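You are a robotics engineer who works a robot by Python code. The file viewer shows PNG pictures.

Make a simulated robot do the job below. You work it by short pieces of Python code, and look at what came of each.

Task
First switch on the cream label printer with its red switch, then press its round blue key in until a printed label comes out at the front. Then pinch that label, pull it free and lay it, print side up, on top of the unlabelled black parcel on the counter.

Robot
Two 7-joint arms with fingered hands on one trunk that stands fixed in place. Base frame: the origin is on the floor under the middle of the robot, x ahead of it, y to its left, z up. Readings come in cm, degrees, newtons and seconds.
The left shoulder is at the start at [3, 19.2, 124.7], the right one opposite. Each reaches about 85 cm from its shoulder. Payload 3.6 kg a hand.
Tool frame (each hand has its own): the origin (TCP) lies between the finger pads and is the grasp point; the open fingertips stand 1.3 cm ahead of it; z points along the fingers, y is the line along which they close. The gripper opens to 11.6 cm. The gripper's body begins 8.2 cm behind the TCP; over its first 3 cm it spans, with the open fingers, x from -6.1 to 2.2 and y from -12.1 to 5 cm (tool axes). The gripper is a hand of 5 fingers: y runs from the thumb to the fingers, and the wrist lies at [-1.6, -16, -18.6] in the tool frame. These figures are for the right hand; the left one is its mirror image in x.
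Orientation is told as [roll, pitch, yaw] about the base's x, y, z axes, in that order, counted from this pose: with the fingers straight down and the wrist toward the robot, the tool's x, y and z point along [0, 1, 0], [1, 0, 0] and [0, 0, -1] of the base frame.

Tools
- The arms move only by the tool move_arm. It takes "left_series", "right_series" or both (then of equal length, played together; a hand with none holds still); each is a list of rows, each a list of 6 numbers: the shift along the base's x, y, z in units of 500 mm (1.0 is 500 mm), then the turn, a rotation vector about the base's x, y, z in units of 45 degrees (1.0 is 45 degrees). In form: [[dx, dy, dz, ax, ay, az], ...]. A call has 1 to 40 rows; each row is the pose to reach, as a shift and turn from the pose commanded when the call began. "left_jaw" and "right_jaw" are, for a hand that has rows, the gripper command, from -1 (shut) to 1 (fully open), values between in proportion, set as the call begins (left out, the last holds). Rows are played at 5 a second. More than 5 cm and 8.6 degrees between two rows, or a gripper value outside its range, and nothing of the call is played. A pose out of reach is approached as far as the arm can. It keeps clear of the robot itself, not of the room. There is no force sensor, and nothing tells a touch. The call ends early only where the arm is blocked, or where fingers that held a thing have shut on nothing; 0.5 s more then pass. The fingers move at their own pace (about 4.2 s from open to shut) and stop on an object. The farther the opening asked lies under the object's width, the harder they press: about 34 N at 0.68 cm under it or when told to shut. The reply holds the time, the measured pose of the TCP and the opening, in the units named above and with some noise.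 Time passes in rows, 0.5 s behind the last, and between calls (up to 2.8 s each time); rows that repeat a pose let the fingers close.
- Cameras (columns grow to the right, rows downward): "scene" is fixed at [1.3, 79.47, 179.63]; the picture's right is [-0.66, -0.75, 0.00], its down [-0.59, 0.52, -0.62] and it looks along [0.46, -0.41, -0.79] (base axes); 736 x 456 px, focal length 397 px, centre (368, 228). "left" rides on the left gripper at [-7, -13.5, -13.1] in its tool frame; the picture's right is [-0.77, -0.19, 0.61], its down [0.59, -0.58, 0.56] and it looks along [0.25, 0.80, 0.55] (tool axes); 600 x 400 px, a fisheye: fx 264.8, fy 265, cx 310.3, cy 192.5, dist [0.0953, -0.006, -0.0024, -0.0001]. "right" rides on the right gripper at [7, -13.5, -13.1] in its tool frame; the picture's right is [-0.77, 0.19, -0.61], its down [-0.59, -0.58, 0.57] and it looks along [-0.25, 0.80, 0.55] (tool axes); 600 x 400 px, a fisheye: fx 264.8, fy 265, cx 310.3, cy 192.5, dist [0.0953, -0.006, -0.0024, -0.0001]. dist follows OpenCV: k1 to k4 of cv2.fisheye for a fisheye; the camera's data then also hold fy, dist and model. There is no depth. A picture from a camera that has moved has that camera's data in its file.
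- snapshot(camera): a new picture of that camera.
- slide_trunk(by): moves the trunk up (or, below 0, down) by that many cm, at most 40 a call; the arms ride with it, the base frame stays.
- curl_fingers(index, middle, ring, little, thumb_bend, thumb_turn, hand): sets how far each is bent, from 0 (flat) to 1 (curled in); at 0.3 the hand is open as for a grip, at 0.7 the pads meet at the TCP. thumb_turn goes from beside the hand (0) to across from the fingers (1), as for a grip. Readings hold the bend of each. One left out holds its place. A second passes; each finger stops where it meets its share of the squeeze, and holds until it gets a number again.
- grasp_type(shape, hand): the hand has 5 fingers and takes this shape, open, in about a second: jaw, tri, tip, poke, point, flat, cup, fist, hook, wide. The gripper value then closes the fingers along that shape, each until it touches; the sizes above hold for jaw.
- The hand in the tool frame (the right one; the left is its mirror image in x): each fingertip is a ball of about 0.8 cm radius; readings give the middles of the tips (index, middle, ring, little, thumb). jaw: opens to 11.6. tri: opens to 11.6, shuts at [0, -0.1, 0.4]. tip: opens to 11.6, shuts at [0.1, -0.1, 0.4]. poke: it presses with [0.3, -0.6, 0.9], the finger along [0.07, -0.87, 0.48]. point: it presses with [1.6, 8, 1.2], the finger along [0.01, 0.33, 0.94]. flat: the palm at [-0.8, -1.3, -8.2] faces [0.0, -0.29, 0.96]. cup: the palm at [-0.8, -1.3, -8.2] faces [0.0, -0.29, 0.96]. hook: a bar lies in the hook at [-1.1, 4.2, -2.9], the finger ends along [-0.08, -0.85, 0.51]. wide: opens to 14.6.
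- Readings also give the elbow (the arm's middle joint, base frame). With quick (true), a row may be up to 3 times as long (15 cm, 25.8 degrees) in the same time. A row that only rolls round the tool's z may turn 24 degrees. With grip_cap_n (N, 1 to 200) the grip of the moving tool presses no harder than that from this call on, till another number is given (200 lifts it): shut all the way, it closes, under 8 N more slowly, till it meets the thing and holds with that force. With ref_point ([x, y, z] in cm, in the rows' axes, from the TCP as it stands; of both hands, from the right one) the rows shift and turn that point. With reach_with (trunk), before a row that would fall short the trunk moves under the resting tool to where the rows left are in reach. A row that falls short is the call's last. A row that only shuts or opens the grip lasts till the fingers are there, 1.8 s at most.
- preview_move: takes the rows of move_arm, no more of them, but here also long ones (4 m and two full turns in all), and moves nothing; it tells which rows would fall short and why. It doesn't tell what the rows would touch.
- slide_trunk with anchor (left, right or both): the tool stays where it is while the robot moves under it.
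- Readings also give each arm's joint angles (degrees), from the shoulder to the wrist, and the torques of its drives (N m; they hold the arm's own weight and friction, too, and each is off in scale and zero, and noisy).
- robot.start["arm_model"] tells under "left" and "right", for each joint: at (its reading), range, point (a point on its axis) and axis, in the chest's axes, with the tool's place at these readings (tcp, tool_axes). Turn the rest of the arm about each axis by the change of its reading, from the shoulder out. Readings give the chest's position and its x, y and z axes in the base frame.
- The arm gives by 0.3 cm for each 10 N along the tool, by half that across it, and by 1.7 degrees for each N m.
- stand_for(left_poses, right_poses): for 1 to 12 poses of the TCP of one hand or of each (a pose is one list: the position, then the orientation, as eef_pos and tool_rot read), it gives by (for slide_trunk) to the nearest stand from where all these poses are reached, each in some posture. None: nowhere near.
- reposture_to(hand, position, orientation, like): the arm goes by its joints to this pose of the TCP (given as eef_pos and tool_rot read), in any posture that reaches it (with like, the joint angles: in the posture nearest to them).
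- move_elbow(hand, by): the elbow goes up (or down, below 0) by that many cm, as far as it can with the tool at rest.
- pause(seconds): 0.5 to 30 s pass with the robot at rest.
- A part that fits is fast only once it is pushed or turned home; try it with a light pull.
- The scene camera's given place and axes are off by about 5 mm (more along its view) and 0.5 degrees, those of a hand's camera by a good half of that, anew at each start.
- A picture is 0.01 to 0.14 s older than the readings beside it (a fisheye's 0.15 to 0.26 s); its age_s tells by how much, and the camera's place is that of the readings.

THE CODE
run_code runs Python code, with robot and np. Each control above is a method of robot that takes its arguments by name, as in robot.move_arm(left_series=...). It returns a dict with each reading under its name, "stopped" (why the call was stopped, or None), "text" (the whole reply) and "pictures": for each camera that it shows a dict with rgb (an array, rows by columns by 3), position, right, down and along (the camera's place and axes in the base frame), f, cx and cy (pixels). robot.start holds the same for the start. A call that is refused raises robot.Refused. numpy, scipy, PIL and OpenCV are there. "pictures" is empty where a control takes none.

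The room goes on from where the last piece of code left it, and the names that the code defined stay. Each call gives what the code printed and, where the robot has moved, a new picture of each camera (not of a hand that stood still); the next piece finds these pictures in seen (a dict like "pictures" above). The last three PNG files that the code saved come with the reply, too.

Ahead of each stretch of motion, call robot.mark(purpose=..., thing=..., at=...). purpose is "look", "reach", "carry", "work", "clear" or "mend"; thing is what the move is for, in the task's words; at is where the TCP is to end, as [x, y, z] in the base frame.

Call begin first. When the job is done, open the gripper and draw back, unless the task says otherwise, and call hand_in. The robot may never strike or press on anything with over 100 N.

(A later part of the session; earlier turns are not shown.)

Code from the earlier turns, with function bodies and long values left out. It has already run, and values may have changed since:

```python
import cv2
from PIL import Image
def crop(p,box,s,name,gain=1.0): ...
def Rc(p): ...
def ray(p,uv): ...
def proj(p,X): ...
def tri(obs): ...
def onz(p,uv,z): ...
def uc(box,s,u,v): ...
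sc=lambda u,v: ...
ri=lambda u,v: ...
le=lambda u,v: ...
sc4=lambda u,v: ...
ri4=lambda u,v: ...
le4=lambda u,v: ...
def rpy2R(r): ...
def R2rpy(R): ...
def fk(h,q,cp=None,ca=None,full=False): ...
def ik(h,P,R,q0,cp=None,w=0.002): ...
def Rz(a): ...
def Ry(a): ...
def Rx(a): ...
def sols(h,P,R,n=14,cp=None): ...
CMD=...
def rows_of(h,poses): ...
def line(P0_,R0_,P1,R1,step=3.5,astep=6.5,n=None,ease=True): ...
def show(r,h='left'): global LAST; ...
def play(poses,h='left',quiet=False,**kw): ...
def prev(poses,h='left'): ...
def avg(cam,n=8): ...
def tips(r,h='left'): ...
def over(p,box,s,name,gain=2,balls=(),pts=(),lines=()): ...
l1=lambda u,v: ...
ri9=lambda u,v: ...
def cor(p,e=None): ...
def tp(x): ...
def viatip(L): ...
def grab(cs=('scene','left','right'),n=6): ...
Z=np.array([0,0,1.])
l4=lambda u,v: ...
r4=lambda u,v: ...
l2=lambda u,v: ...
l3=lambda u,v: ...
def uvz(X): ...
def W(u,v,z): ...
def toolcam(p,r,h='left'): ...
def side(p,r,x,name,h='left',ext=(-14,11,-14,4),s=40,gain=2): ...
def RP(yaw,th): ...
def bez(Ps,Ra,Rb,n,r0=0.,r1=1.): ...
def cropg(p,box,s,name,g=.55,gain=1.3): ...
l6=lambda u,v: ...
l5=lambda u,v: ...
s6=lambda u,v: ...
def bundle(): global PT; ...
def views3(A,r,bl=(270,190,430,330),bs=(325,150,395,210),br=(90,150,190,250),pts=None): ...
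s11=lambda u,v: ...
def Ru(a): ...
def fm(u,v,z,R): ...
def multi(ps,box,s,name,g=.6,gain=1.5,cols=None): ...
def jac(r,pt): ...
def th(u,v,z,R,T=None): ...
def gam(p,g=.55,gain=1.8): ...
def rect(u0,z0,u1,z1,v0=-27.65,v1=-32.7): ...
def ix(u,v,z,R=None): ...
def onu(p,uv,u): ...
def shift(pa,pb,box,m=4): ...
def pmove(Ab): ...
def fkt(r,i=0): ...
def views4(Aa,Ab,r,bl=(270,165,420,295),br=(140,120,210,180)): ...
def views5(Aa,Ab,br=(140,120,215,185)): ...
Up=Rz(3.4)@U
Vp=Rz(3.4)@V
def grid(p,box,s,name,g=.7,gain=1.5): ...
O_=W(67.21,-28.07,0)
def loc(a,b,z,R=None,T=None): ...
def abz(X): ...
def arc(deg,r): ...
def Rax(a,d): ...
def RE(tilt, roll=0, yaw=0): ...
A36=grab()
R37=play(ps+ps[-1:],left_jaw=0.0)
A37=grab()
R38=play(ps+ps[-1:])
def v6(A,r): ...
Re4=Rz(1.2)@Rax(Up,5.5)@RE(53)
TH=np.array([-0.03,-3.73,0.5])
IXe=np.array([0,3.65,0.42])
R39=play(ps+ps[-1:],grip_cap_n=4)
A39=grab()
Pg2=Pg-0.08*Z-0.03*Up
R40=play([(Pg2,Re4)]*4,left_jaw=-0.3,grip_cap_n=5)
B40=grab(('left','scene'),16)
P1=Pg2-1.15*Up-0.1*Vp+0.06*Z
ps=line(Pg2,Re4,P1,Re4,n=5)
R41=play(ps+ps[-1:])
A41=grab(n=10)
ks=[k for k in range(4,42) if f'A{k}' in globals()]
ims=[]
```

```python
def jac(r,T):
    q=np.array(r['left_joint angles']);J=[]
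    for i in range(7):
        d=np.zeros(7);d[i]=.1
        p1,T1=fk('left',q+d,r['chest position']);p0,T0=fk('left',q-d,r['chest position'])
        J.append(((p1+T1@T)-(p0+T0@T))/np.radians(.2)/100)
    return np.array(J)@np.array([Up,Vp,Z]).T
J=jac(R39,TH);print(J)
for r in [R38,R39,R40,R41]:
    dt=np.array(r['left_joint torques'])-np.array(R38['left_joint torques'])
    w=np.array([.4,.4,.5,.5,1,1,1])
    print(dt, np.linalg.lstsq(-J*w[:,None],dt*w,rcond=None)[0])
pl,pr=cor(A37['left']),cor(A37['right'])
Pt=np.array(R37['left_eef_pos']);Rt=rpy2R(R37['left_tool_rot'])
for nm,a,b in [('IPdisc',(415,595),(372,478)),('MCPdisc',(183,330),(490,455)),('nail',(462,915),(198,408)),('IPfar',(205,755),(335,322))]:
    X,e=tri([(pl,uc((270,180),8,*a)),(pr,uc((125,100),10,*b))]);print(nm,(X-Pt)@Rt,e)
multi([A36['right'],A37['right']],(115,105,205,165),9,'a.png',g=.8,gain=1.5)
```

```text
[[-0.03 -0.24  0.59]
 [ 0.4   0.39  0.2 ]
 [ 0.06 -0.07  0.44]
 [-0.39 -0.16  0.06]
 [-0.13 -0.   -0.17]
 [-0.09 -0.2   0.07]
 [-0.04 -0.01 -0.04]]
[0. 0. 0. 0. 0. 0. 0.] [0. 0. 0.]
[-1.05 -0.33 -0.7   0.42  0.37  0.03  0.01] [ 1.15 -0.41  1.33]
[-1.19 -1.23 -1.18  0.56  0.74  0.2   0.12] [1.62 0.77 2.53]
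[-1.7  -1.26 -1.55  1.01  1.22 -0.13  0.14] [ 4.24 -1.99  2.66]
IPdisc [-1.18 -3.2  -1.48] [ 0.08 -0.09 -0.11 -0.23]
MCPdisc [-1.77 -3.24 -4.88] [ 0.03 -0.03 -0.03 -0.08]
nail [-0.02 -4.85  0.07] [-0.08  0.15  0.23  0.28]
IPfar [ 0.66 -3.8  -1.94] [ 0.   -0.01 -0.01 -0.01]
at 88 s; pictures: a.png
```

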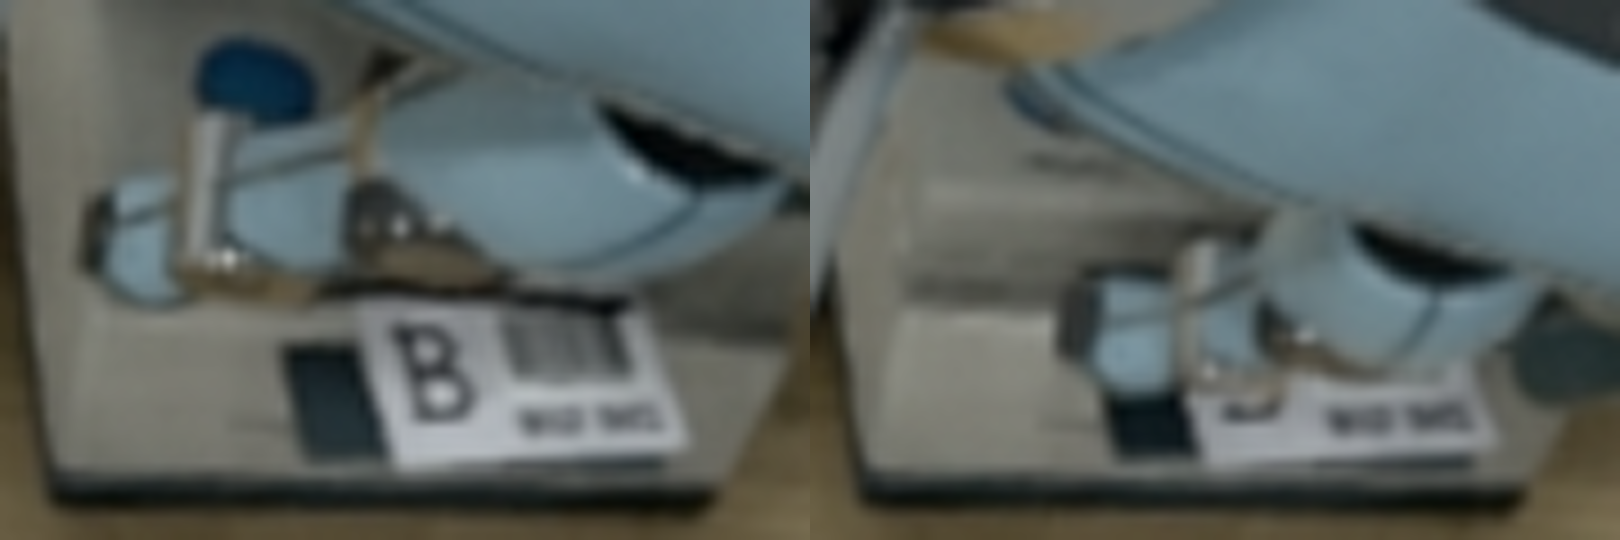

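```python
Re5=Rz(-0.5)@Rax(Up,3.2)@RE(50)
Pg=O_-0.88*Up-0.22*Vp+94.88*Z-Re5@TH
print(abz(Pg),abz(Pg+Re5@IXe), 'at contact',abz(Pg+Re5@np.array([0,3.15,.47])),abz(Pg+Re5@np.array([0,-3.15,.5])))
P0c,R0c=CMD['left']
robot.mark(purpose='mend',thing='printed label',at=[float(x) for x in Pg])
ps=bez([P0c,P0c+0.7*Z-0.15*Vp,Pg+0.5*Z,Pg],R0c,Re5,8)
R42=play(ps+ps[-1:],left_jaw=0.0)
def force(r,ref=None):
    ref=R38 if ref is None else ref
    dt=np.array(r['left_joint torques'])-np.array(ref['left_joint torques']);w=np.array([.4,.4,.5,.5,1,1,1])
    return np.linalg.lstsq(-jac(r,TH)*w[:,None],dt*w,rcond=None)[0]
print([abz(t) for t in tips(R42)[[0,4]]],force(R42))
A42=grab(n=10)
multi([A39['left'],A42['left']],(270,190,370,320),7,'c.png',g=.55,gain=3)
multi([A39['scene'],A41['scene'],A42['scene']],(340,160,368,190),18,'b.png',g=.6,gain=2.2)
```

```text
[-1.28 -3.96 95.02] [-0.99 -7.59 94.54] at contact [-0.94 -7.09 94.54] [-0.87 -0.8  94.87]
stopped None t 90.1
  eef_pos [69.36, 24.13, 94.92]
  tool_rot [50.2, 3.4, -41.9]
  gripper_width 5.88
  bend [0.5, 0.93, 0.95, 0.96, 0.5, 1.0]
  fingertips [[0.06, 3.72, 0.47], [1.0, -2.11, -4.22], [2.43, -2.57, -5.12], [3.71, -2.9, -5.96], [-0.01, -3.84, 0.51]]
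  joint angles [59.8, 67.3, -48.4, 103.7, 32.7, -49.4, -2.4]
  joint torques [9.71, 4.89, 7.41, 1.78, -1.01, 0.71, -0.01]
  elbow [27.07, 43.15, 108.0]
  cmd [69.49 24.09 95.02] [ 50.    3.2 -42.1] chest [4.34, 0.12, 112.73]
[array([-0.95, -7.54, 94.45]), array([-0.93,  0.01, 94.81])] [1.18 0.9  0.81]
at 90 s; pictures: scene, left, c.png, b.png
```

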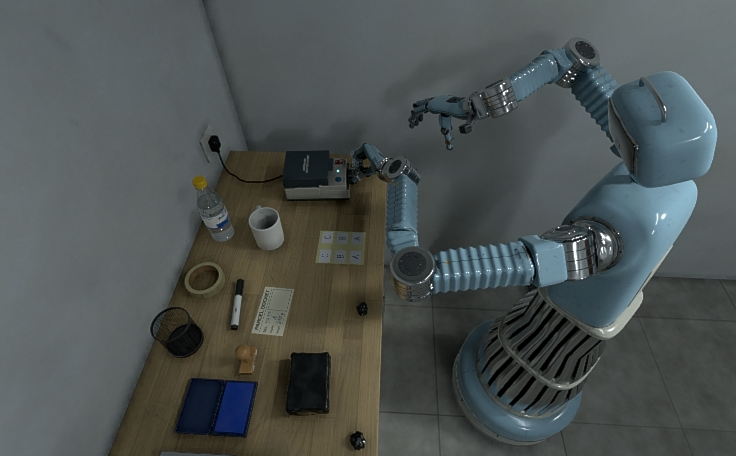

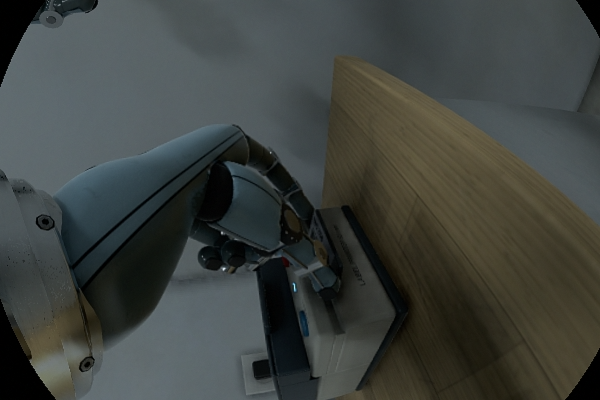

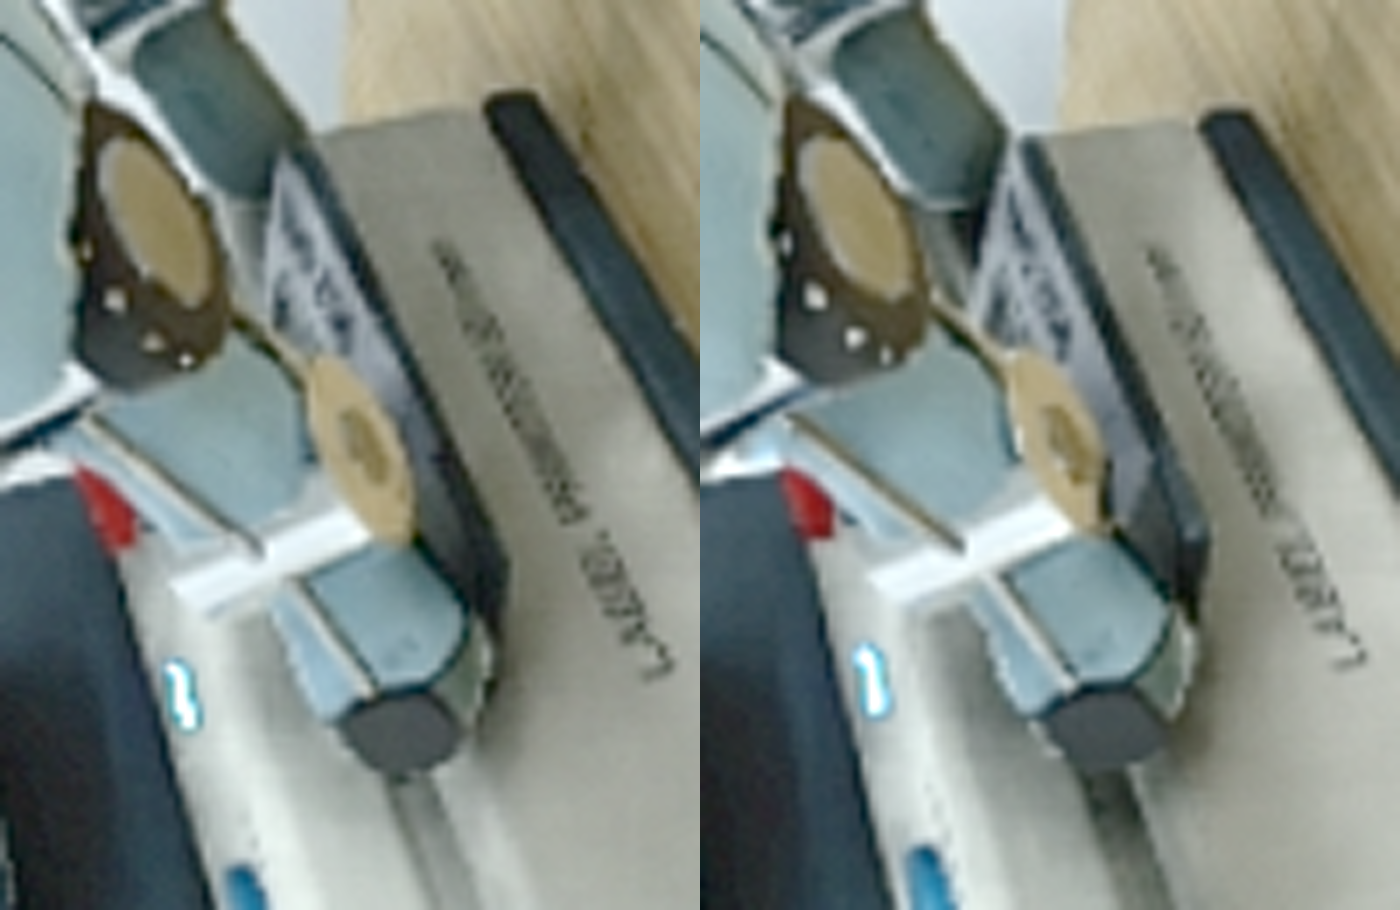

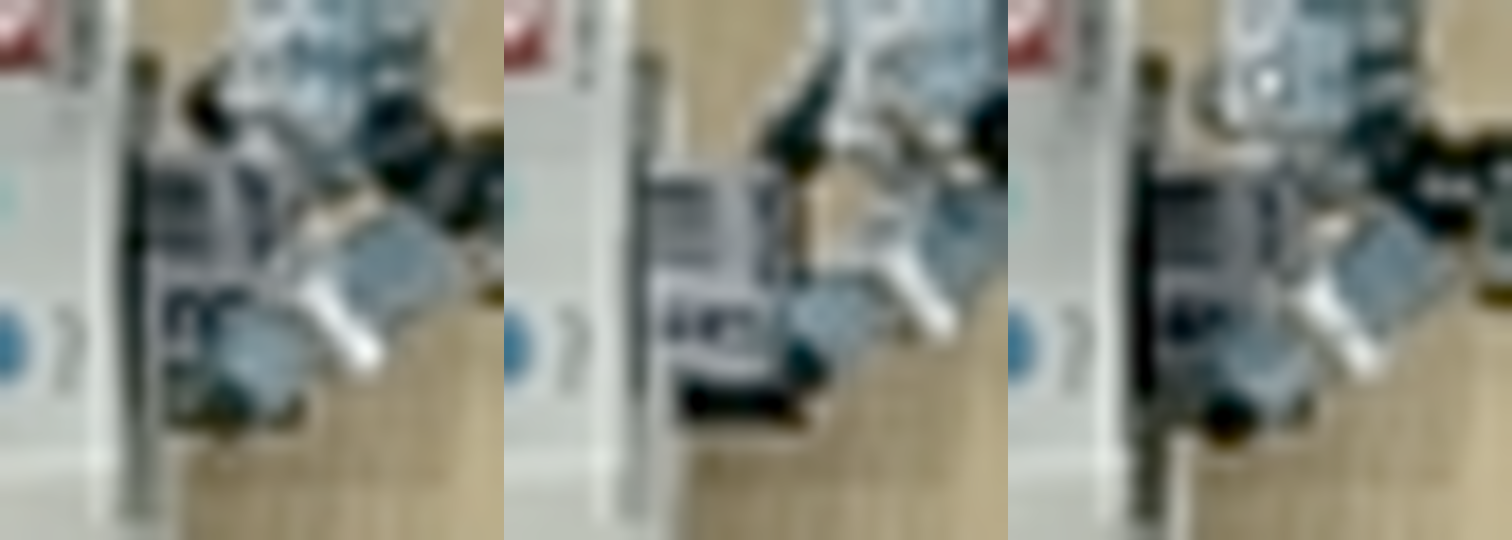

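```python
Pg2=Pg+0.05*Up-0.05*Vp
R43=play([(Pg2,Re5)]*2,left_jaw=-0.21,grip_cap_n=5)
print([abz(t) for t in tips(R43)[[0,4]]],force(R43,R42))
A43=grab(n=10)
multi([A42['left'],A43['left']],(270,190,370,320),7,'c.png',g=.55,gain=3.5)
multi([A41['scene'],A42['scene'],A43['scene']],(340,160,368,190),18,'b.png',g=.6,gain=2.6)
```

```text
stopped None t 91.6
  eef_pos [69.39, 24.14, 94.96]
  tool_rot [50.1, 3.3, -41.8]
  gripper_width 4.59
  bend [0.56, 0.94, 1.0, 1.0, 0.53, 1.0]
  fingertips [[0.0, 2.81, 0.48], [0.96, -2.18, -4.53], [2.59, -2.8, -6.04], [3.78, -2.76, -6.85], [-0.14, -3.3, 0.42]]
  joint angles [59.9, 67.2, -48.4, 103.5, 32.8, -49.5, -2.5]
  joint torques [8.97, 4.6, 7.34, 2.23, -0.99, 0.94, 0.04]
  elbow [27.56, 43.15, 108.18]
  cmd [69.56 24.1  95.02] [ 50.    3.2 -42.1] chest [4.31, 0.13, 112.73]
[array([-0.95, -6.64, 94.49]), array([-1.06, -0.54, 94.77])] [0.39 0.59 0.53]
at 92 s; pictures: scene, left, c.png, b.png
```

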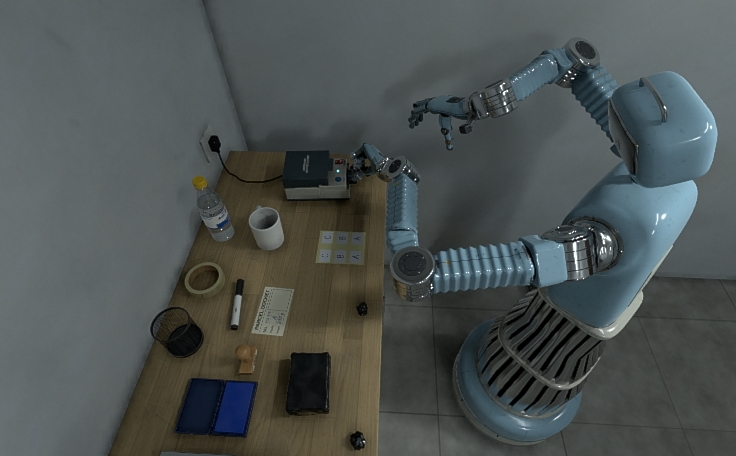

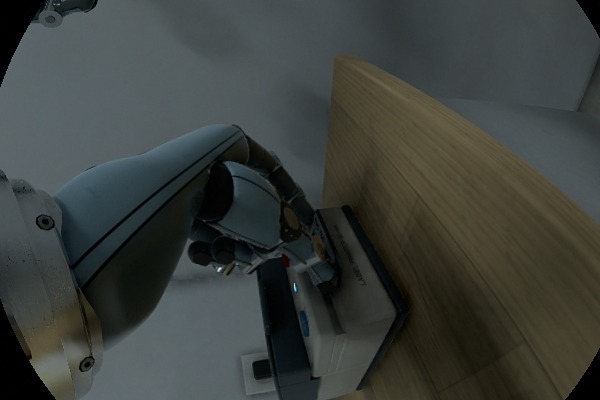

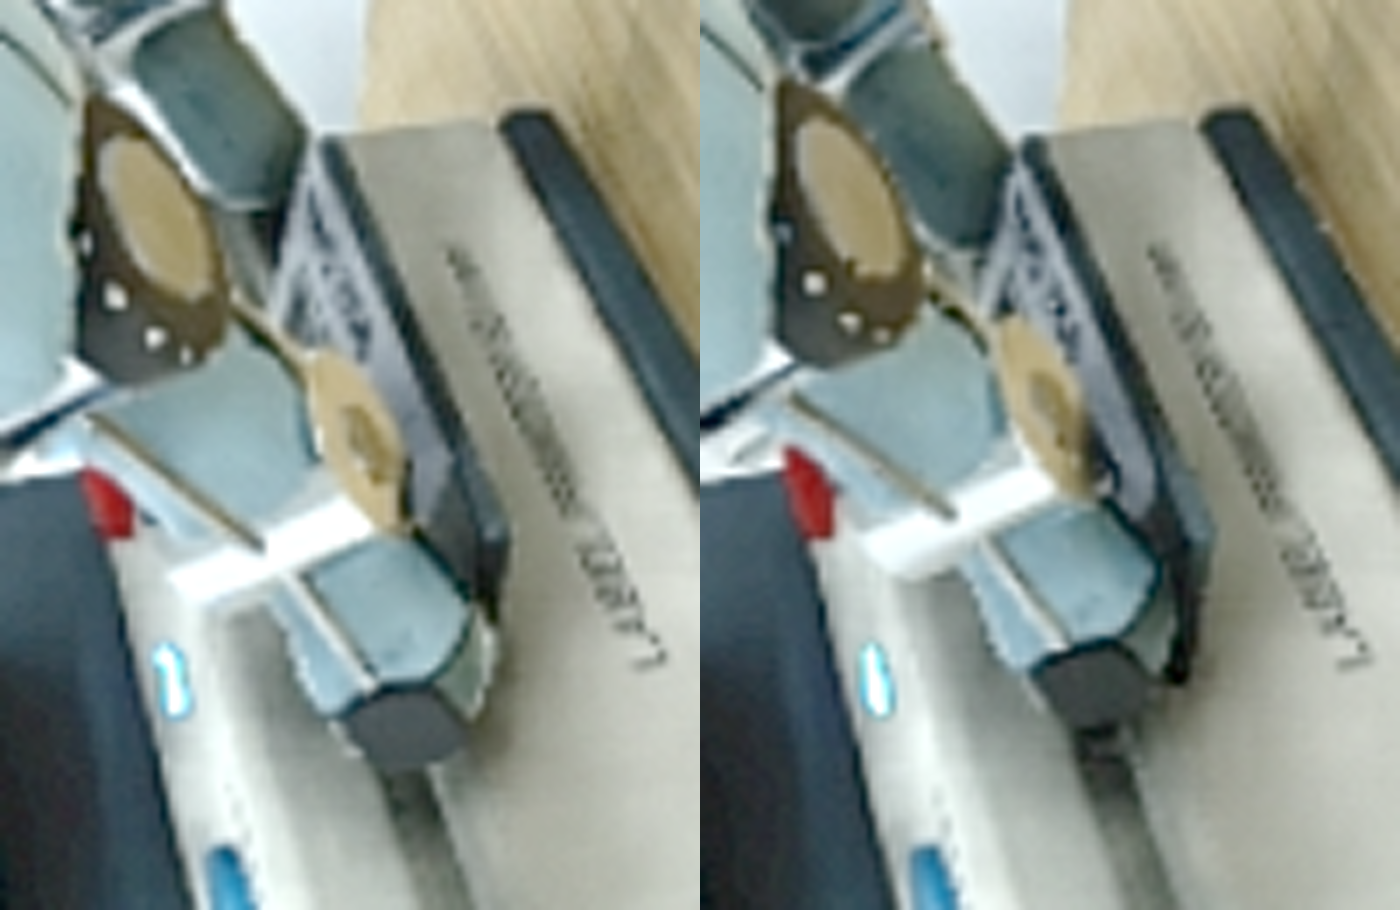

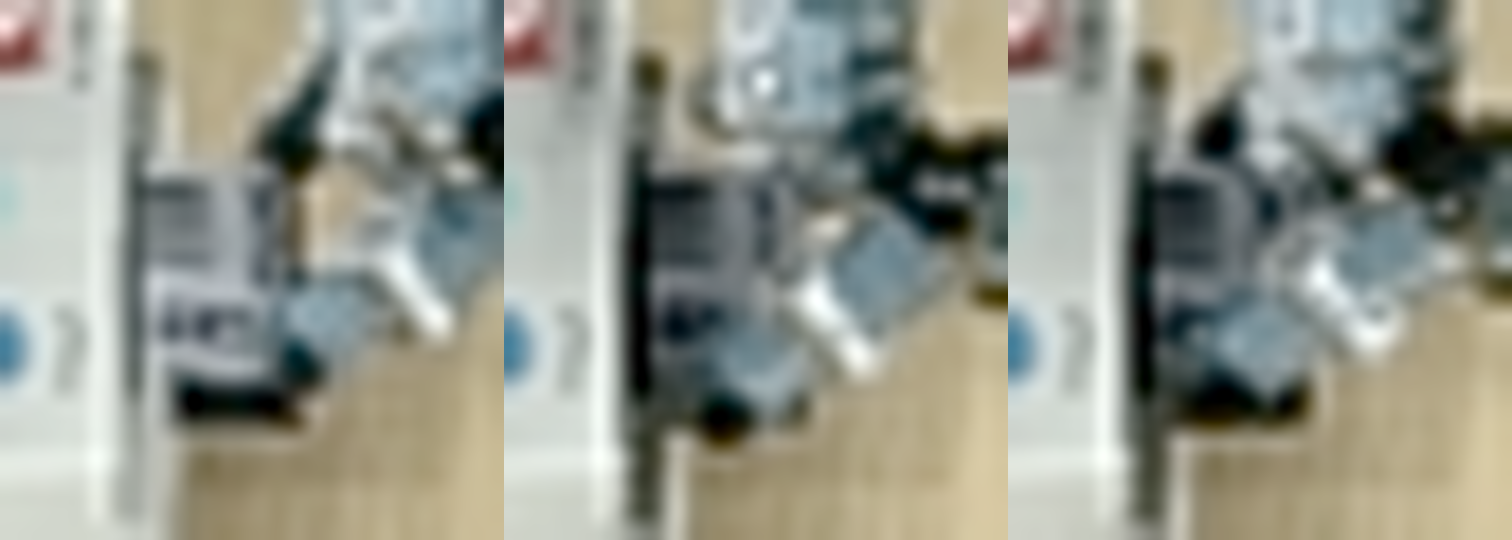

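```python
P1=Pg2-0.55*Up-0.22*Vp+0.04*Z
robot.mark(purpose='work',thing='printed label',at=[float(x) for x in P1])
ps=[(Pg2-0.1*Up-0.14*Vp,Re5),(Pg2-0.3*Up-0.2*Vp+0.02*Z,Re5),(P1,Re5),(P1,Re5)]
R44=play(ps,left_jaw=-0.30)
print([abz(t) for t in tips(R44)[[0,4]]],force(R44,R42))
A44=grab(n=10)
multi([A43['left'],A44['left']],(270,190,370,320),7,'c.png',g=.55,gain=3.5)
multi([A41['scene'],A43['scene'],A44['scene']],(340,160,368,190),18,'b.png',g=.6,gain=2.6)
```

```text
stopped None t 92.9
  eef_pos [69.34, 23.64, 95.17]
  tool_rot [50.3, 3.5, -41.8]
  gripper_width 3.73
  bend [0.59, 0.95, 1.0, 1.0, 0.56, 1.0]
  fingertips [[0.01, 2.35, 0.29], [1.02, -2.01, -4.64], [2.58, -2.55, -6.23], [3.74, -2.74, -6.98], [-0.03, -2.84, 0.57]]
  joint angles [60.0, 66.8, -48.4, 104.2, 32.3, -50.4, -2.0]
  joint torques [8.54, 4.49, 6.86, 2.09, -0.8, 0.58, 0.04]
  elbow [27.67, 43.11, 108.04]
  cmd [69.36 23.54 95.06] [ 50.    3.2 -42.1] chest [4.32, 0.11, 112.73]
[array([-1.49, -6.49, 94.85]), array([-1.28, -1.29, 94.96])] [ 0.85 -0.62  1.24]
at 93 s; pictures: scene, left, c.png, b.png
```

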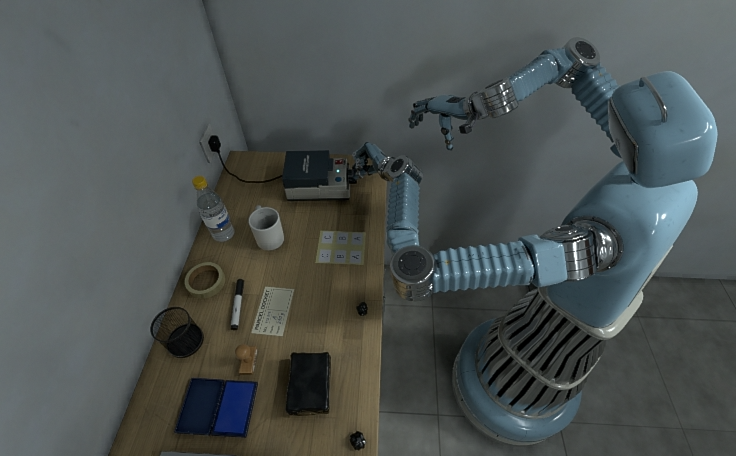

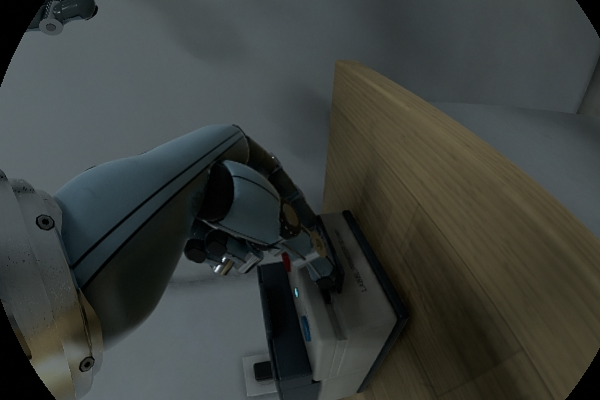

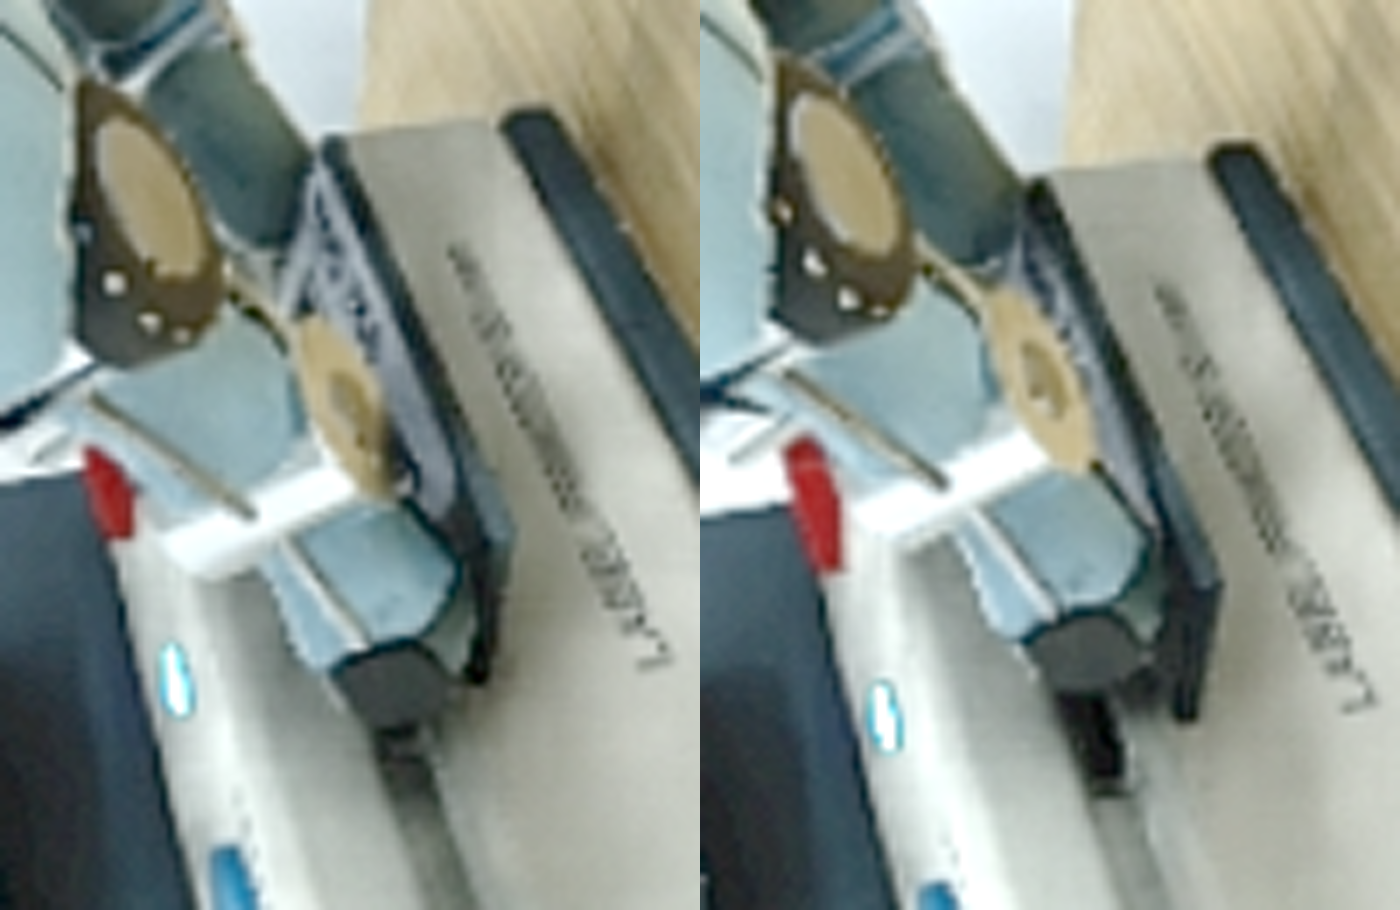

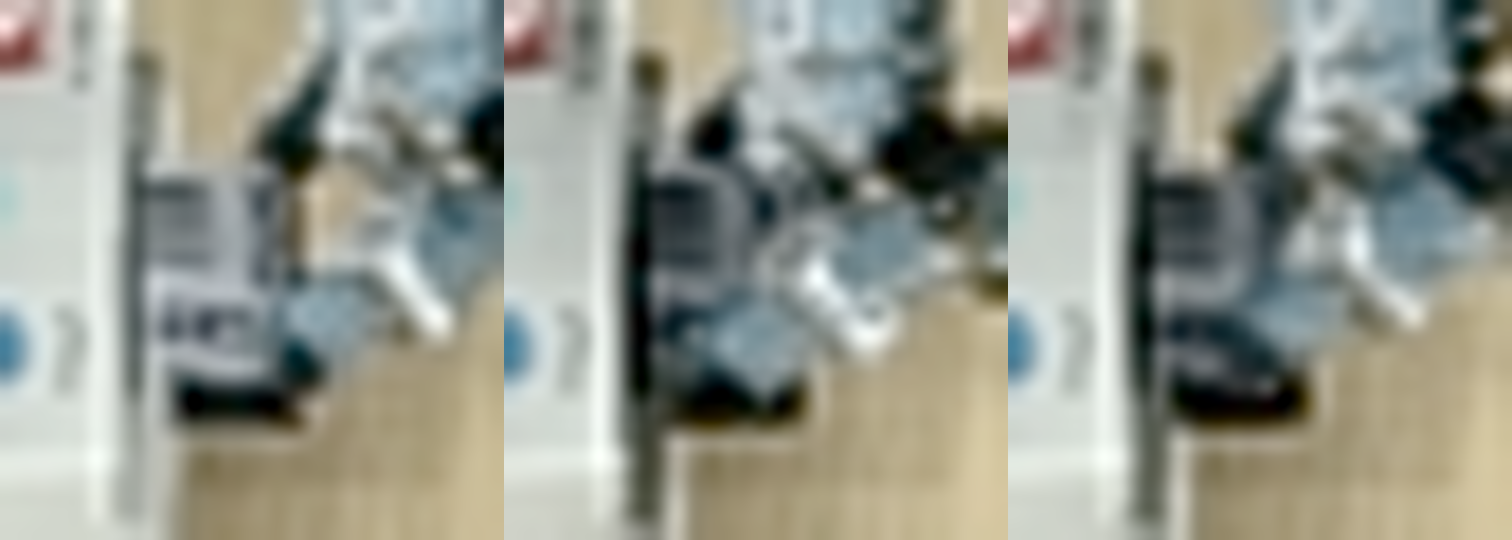

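```python
def rect(p,zf,s=70,gain=3.5,g=.55,ar=(-3.4,1.6),br_=(0.8,-7.4)):
    p=cor(p)
    aa,bb=np.meshgrid(np.arange(ar[1],ar[0],-1/s),np.arange(br_[0],br_[1],-1/s),indexing='ij')
    X=O_+aa[...,None]*Up+bb[...,None]*Vp+zf(aa,bb)[...,None]*Z
    uv=proj(p,X).astype(np.float32)
    im=cv2.remap(p['rgb'].astype(np.float32),uv[...,0],uv[...,1],cv2.INTER_CUBIC)
    im=(255*np.clip(gain*im/255,0,1)**g).astype(np.uint8)
    for a in range(-3,2):
        for b in range(0,-8,-1): cv2.drawMarker(im,(int((br_[0]-b)*s),int((ar[1]-a)*s)),(0,255,0),cv2.MARKER_CROSS,6,1)
    return im
zf=lambda a,b:94.02+np.clip((a+2.1)*.17,0,1)
ims=[rect(A36['left'],zf,gain=1.8),rect(A39['left'],zf),rect(B40['left'],zf),rect(A42['left'],zf),rect(A43['left'],zf),rect(A44['left'],zf)]
Image.fromarray(np.vstack([np.hstack(ims[:3]),np.hstack(ims[3:])])).save('a.png')
print(O_)
```

```text
[67.37 27.68  0.  ]
at 93 s; pictures: a.png
```

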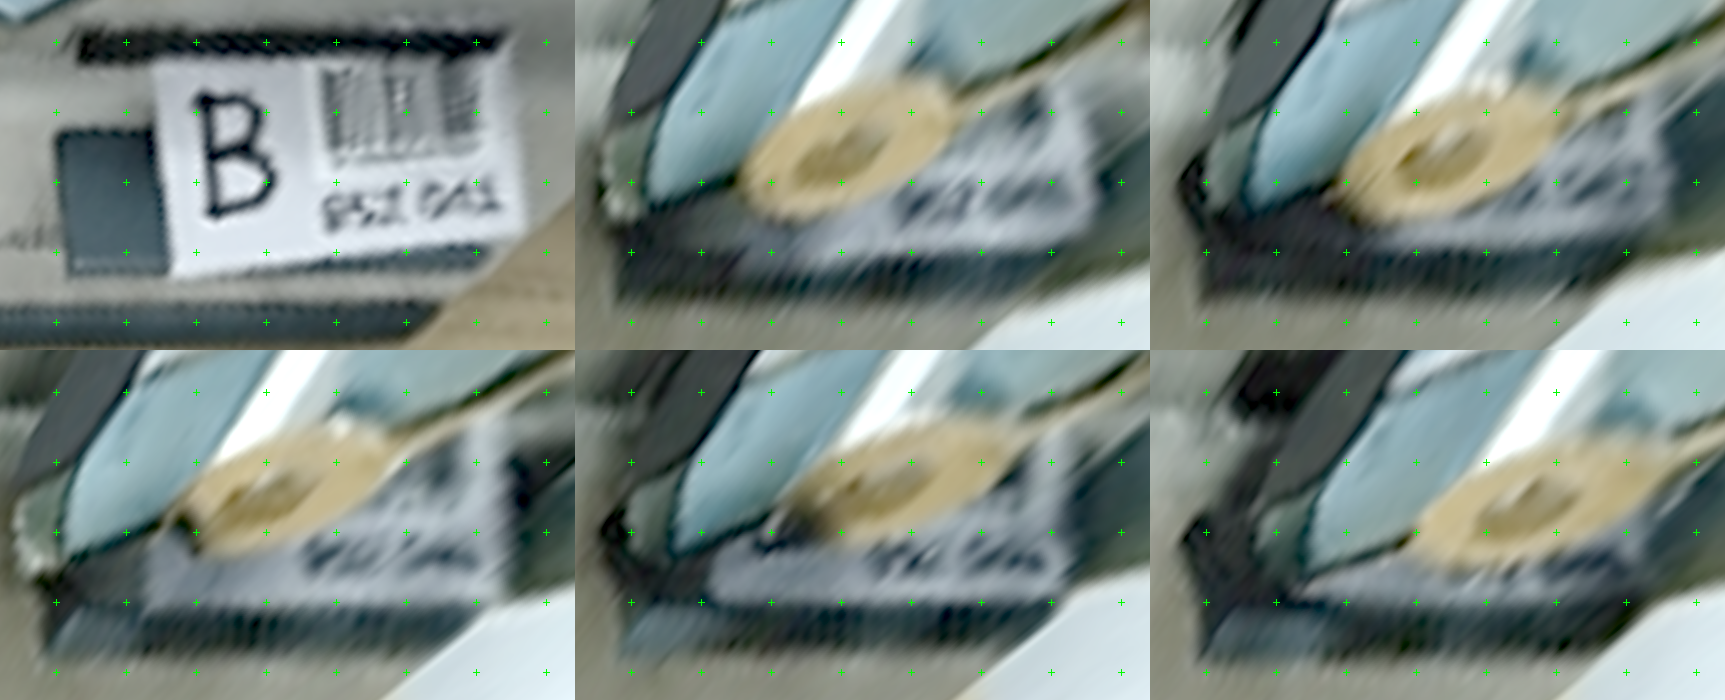

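```python
Re6=Rz(2.0)@Rax(Up,7.0)@RE(52)
IXo=np.array([0,4.2,0.42])
def li(a,b,z,R=None): return loc(a,b,z,Re6 if R is None else R,IXo)
P0c,R0c=CMD['left']
s0=li(-0.8,-7.2,94.77);s1=li(-0.75,-5.55,94.77)
print(abz(P0c),abz(s0[0]),abz(s0[0]+Re6@np.array([0,-4.3,.55])))
robot.mark(purpose='mend',thing='printed label',at=[float(x) for x in s1[0]])
ps=[(P0c+0.25*Z-0.1*Vp,R0c)]+line(P0c+0.25*Z-0.1*Vp,R0c,*s0,n=5)+line(*s0,*s1,n=6)
R45=play(ps+ps[-1:],left_jaw=0.2,grip_cap_n=12)
print([abz(t) for t in tips(R45)[[0,4]]],force(R45,R42))
A45=grab(n=10);pmove(A45)
multi([A44['left'],A45['left']],(270,180,370,320),7,'c.png',g=.55,gain=3)
multi([A41['scene'],A44['scene'],A45['scene']],(340,160,368,195),18,'b.png',g=.6,gain=2.2)
Image.fromarray(np.hstack([rect(A44['left'],zf,br_=(2,-7.4)),rect(A45['left'],zf,br_=(2,-7.4),gain=2.5)])).save('a.png')
```

```text
[-1.78 -4.23 95.06] [-1.28 -3.08 95.54] [-0.99  1.24 95.73]
stopped None t 96.0
  eef_pos [67.81, 25.64, 95.57]
  tool_rot [51.8, 6.8, -39.6]
  gripper_width 7.25
  bend [0.44, 0.92, 0.95, 0.96, 0.45, 0.99]
  fingertips [[0.01, 4.49, 0.4], [0.89, -2.1, -4.1], [2.45, -2.61, -5.14], [3.52, -2.82, -5.99], [0.04, -4.46, 0.55]]
  joint angles [60.1, 69.9, -48.4, 107.5, 33.3, -54.8, -2.4]
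  joint torques [7.99, 5.97, 6.97, 1.27, -0.89, -0.3, -0.08]
  elbow [26.71, 43.91, 108.98]
  cmd [67.63 25.81 95.54] [ 52.    7.  -39.6] chest [4.4, 0.09, 112.72]
[array([-0.76, -6.09, 94.8 ]), array([-0.93,  2.8 , 95.79])] [ 0.49 -4.59  0.67]
[ 70.64 -30.02  96.5 ] [-0.01 -1.07  0.  ] 0.89
[ 79.98 -30.49  99.3 ] [-0.03 -0.27  0.  ] 0.83
[ 85.24 -26.55  91.  ] [-0.37 -0.07  0.  ] 0.92
[ 69.75 -24.98  91.  ] [ 0.7  -0.94 -0.  ] 0.86
at 96 s; pictures: scene, left, c.png, b.png, a.png
```

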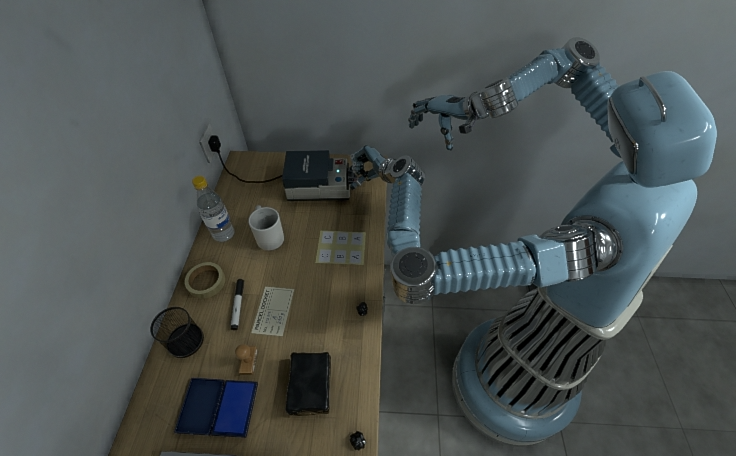

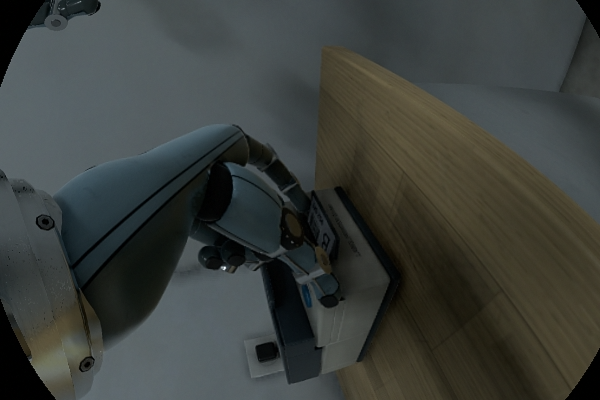

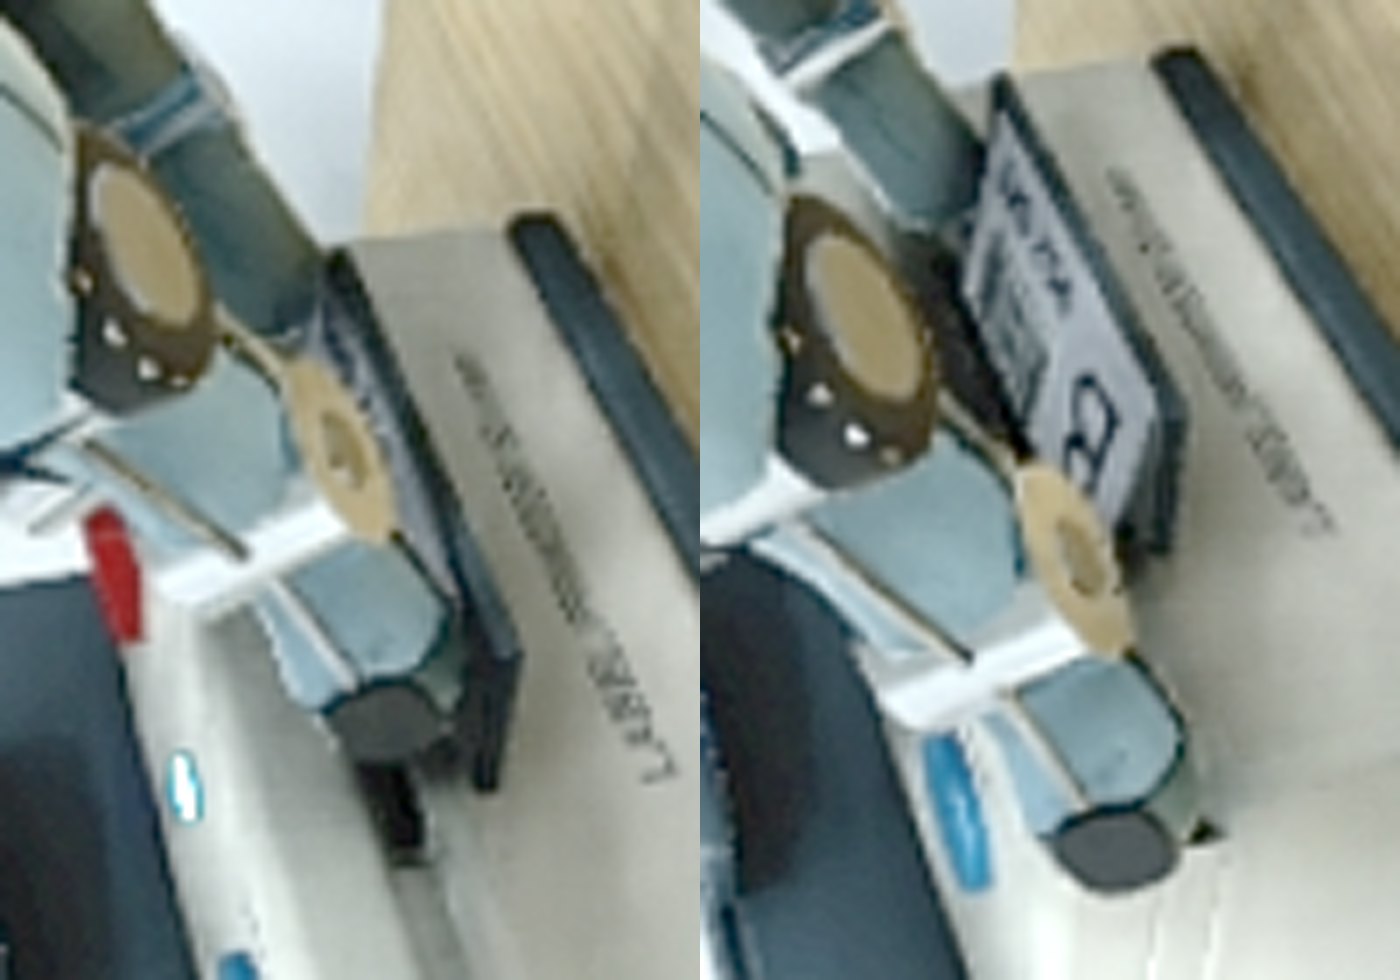

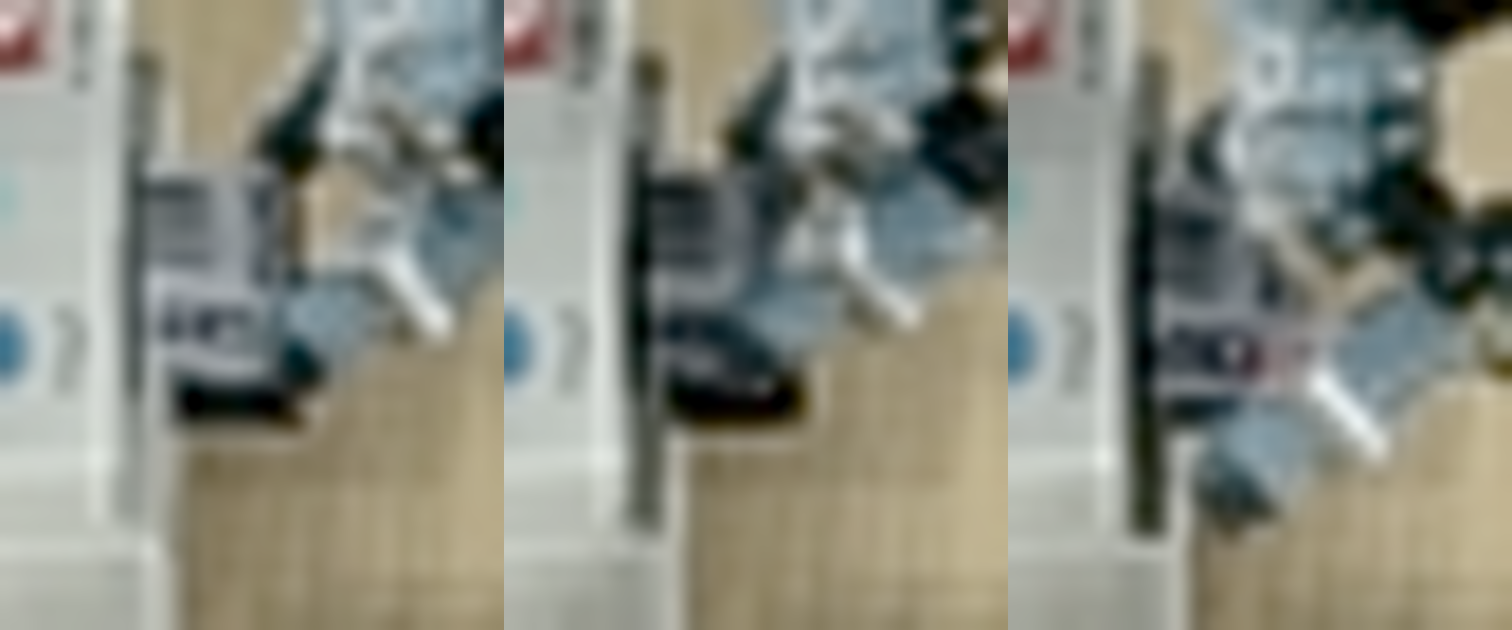

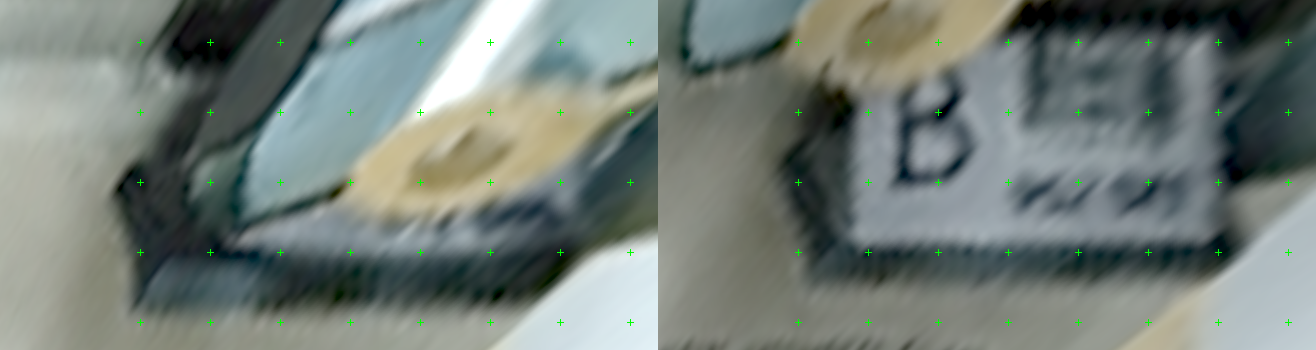

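```python
B45=grab(n=20)
shelf=[O_+a*Up+b*Vp+94.02*Z for a,b in [(0.02,-.2),(-2.27,-.2),(-2.18,-6.13),(0.08,-6.13),(0.02,-.2)]]
over(gam(B45['left'],.6,3.2),(285,185,350,270),13,'a.png',gain=1,balls=tips(R45)[[0]],lines=[shelf])
over(gam(B45['left'],.6,3.2),(285,185,350,270),13,'b.png',gain=1)
over(gam(B45['right'],.7,1.4),(100,70,260,200),6,'c.png',gain=1,balls=tips(R45)[[0,4]],lines=[shelf])
print(fkt(R45,0),uvz(tips(R45)[0]))
```

```text
[ 66.84 -34.16  94.92] [ 66.82 -34.2   94.8 ]
at 96 s; pictures: a.png, b.png, c.png
```

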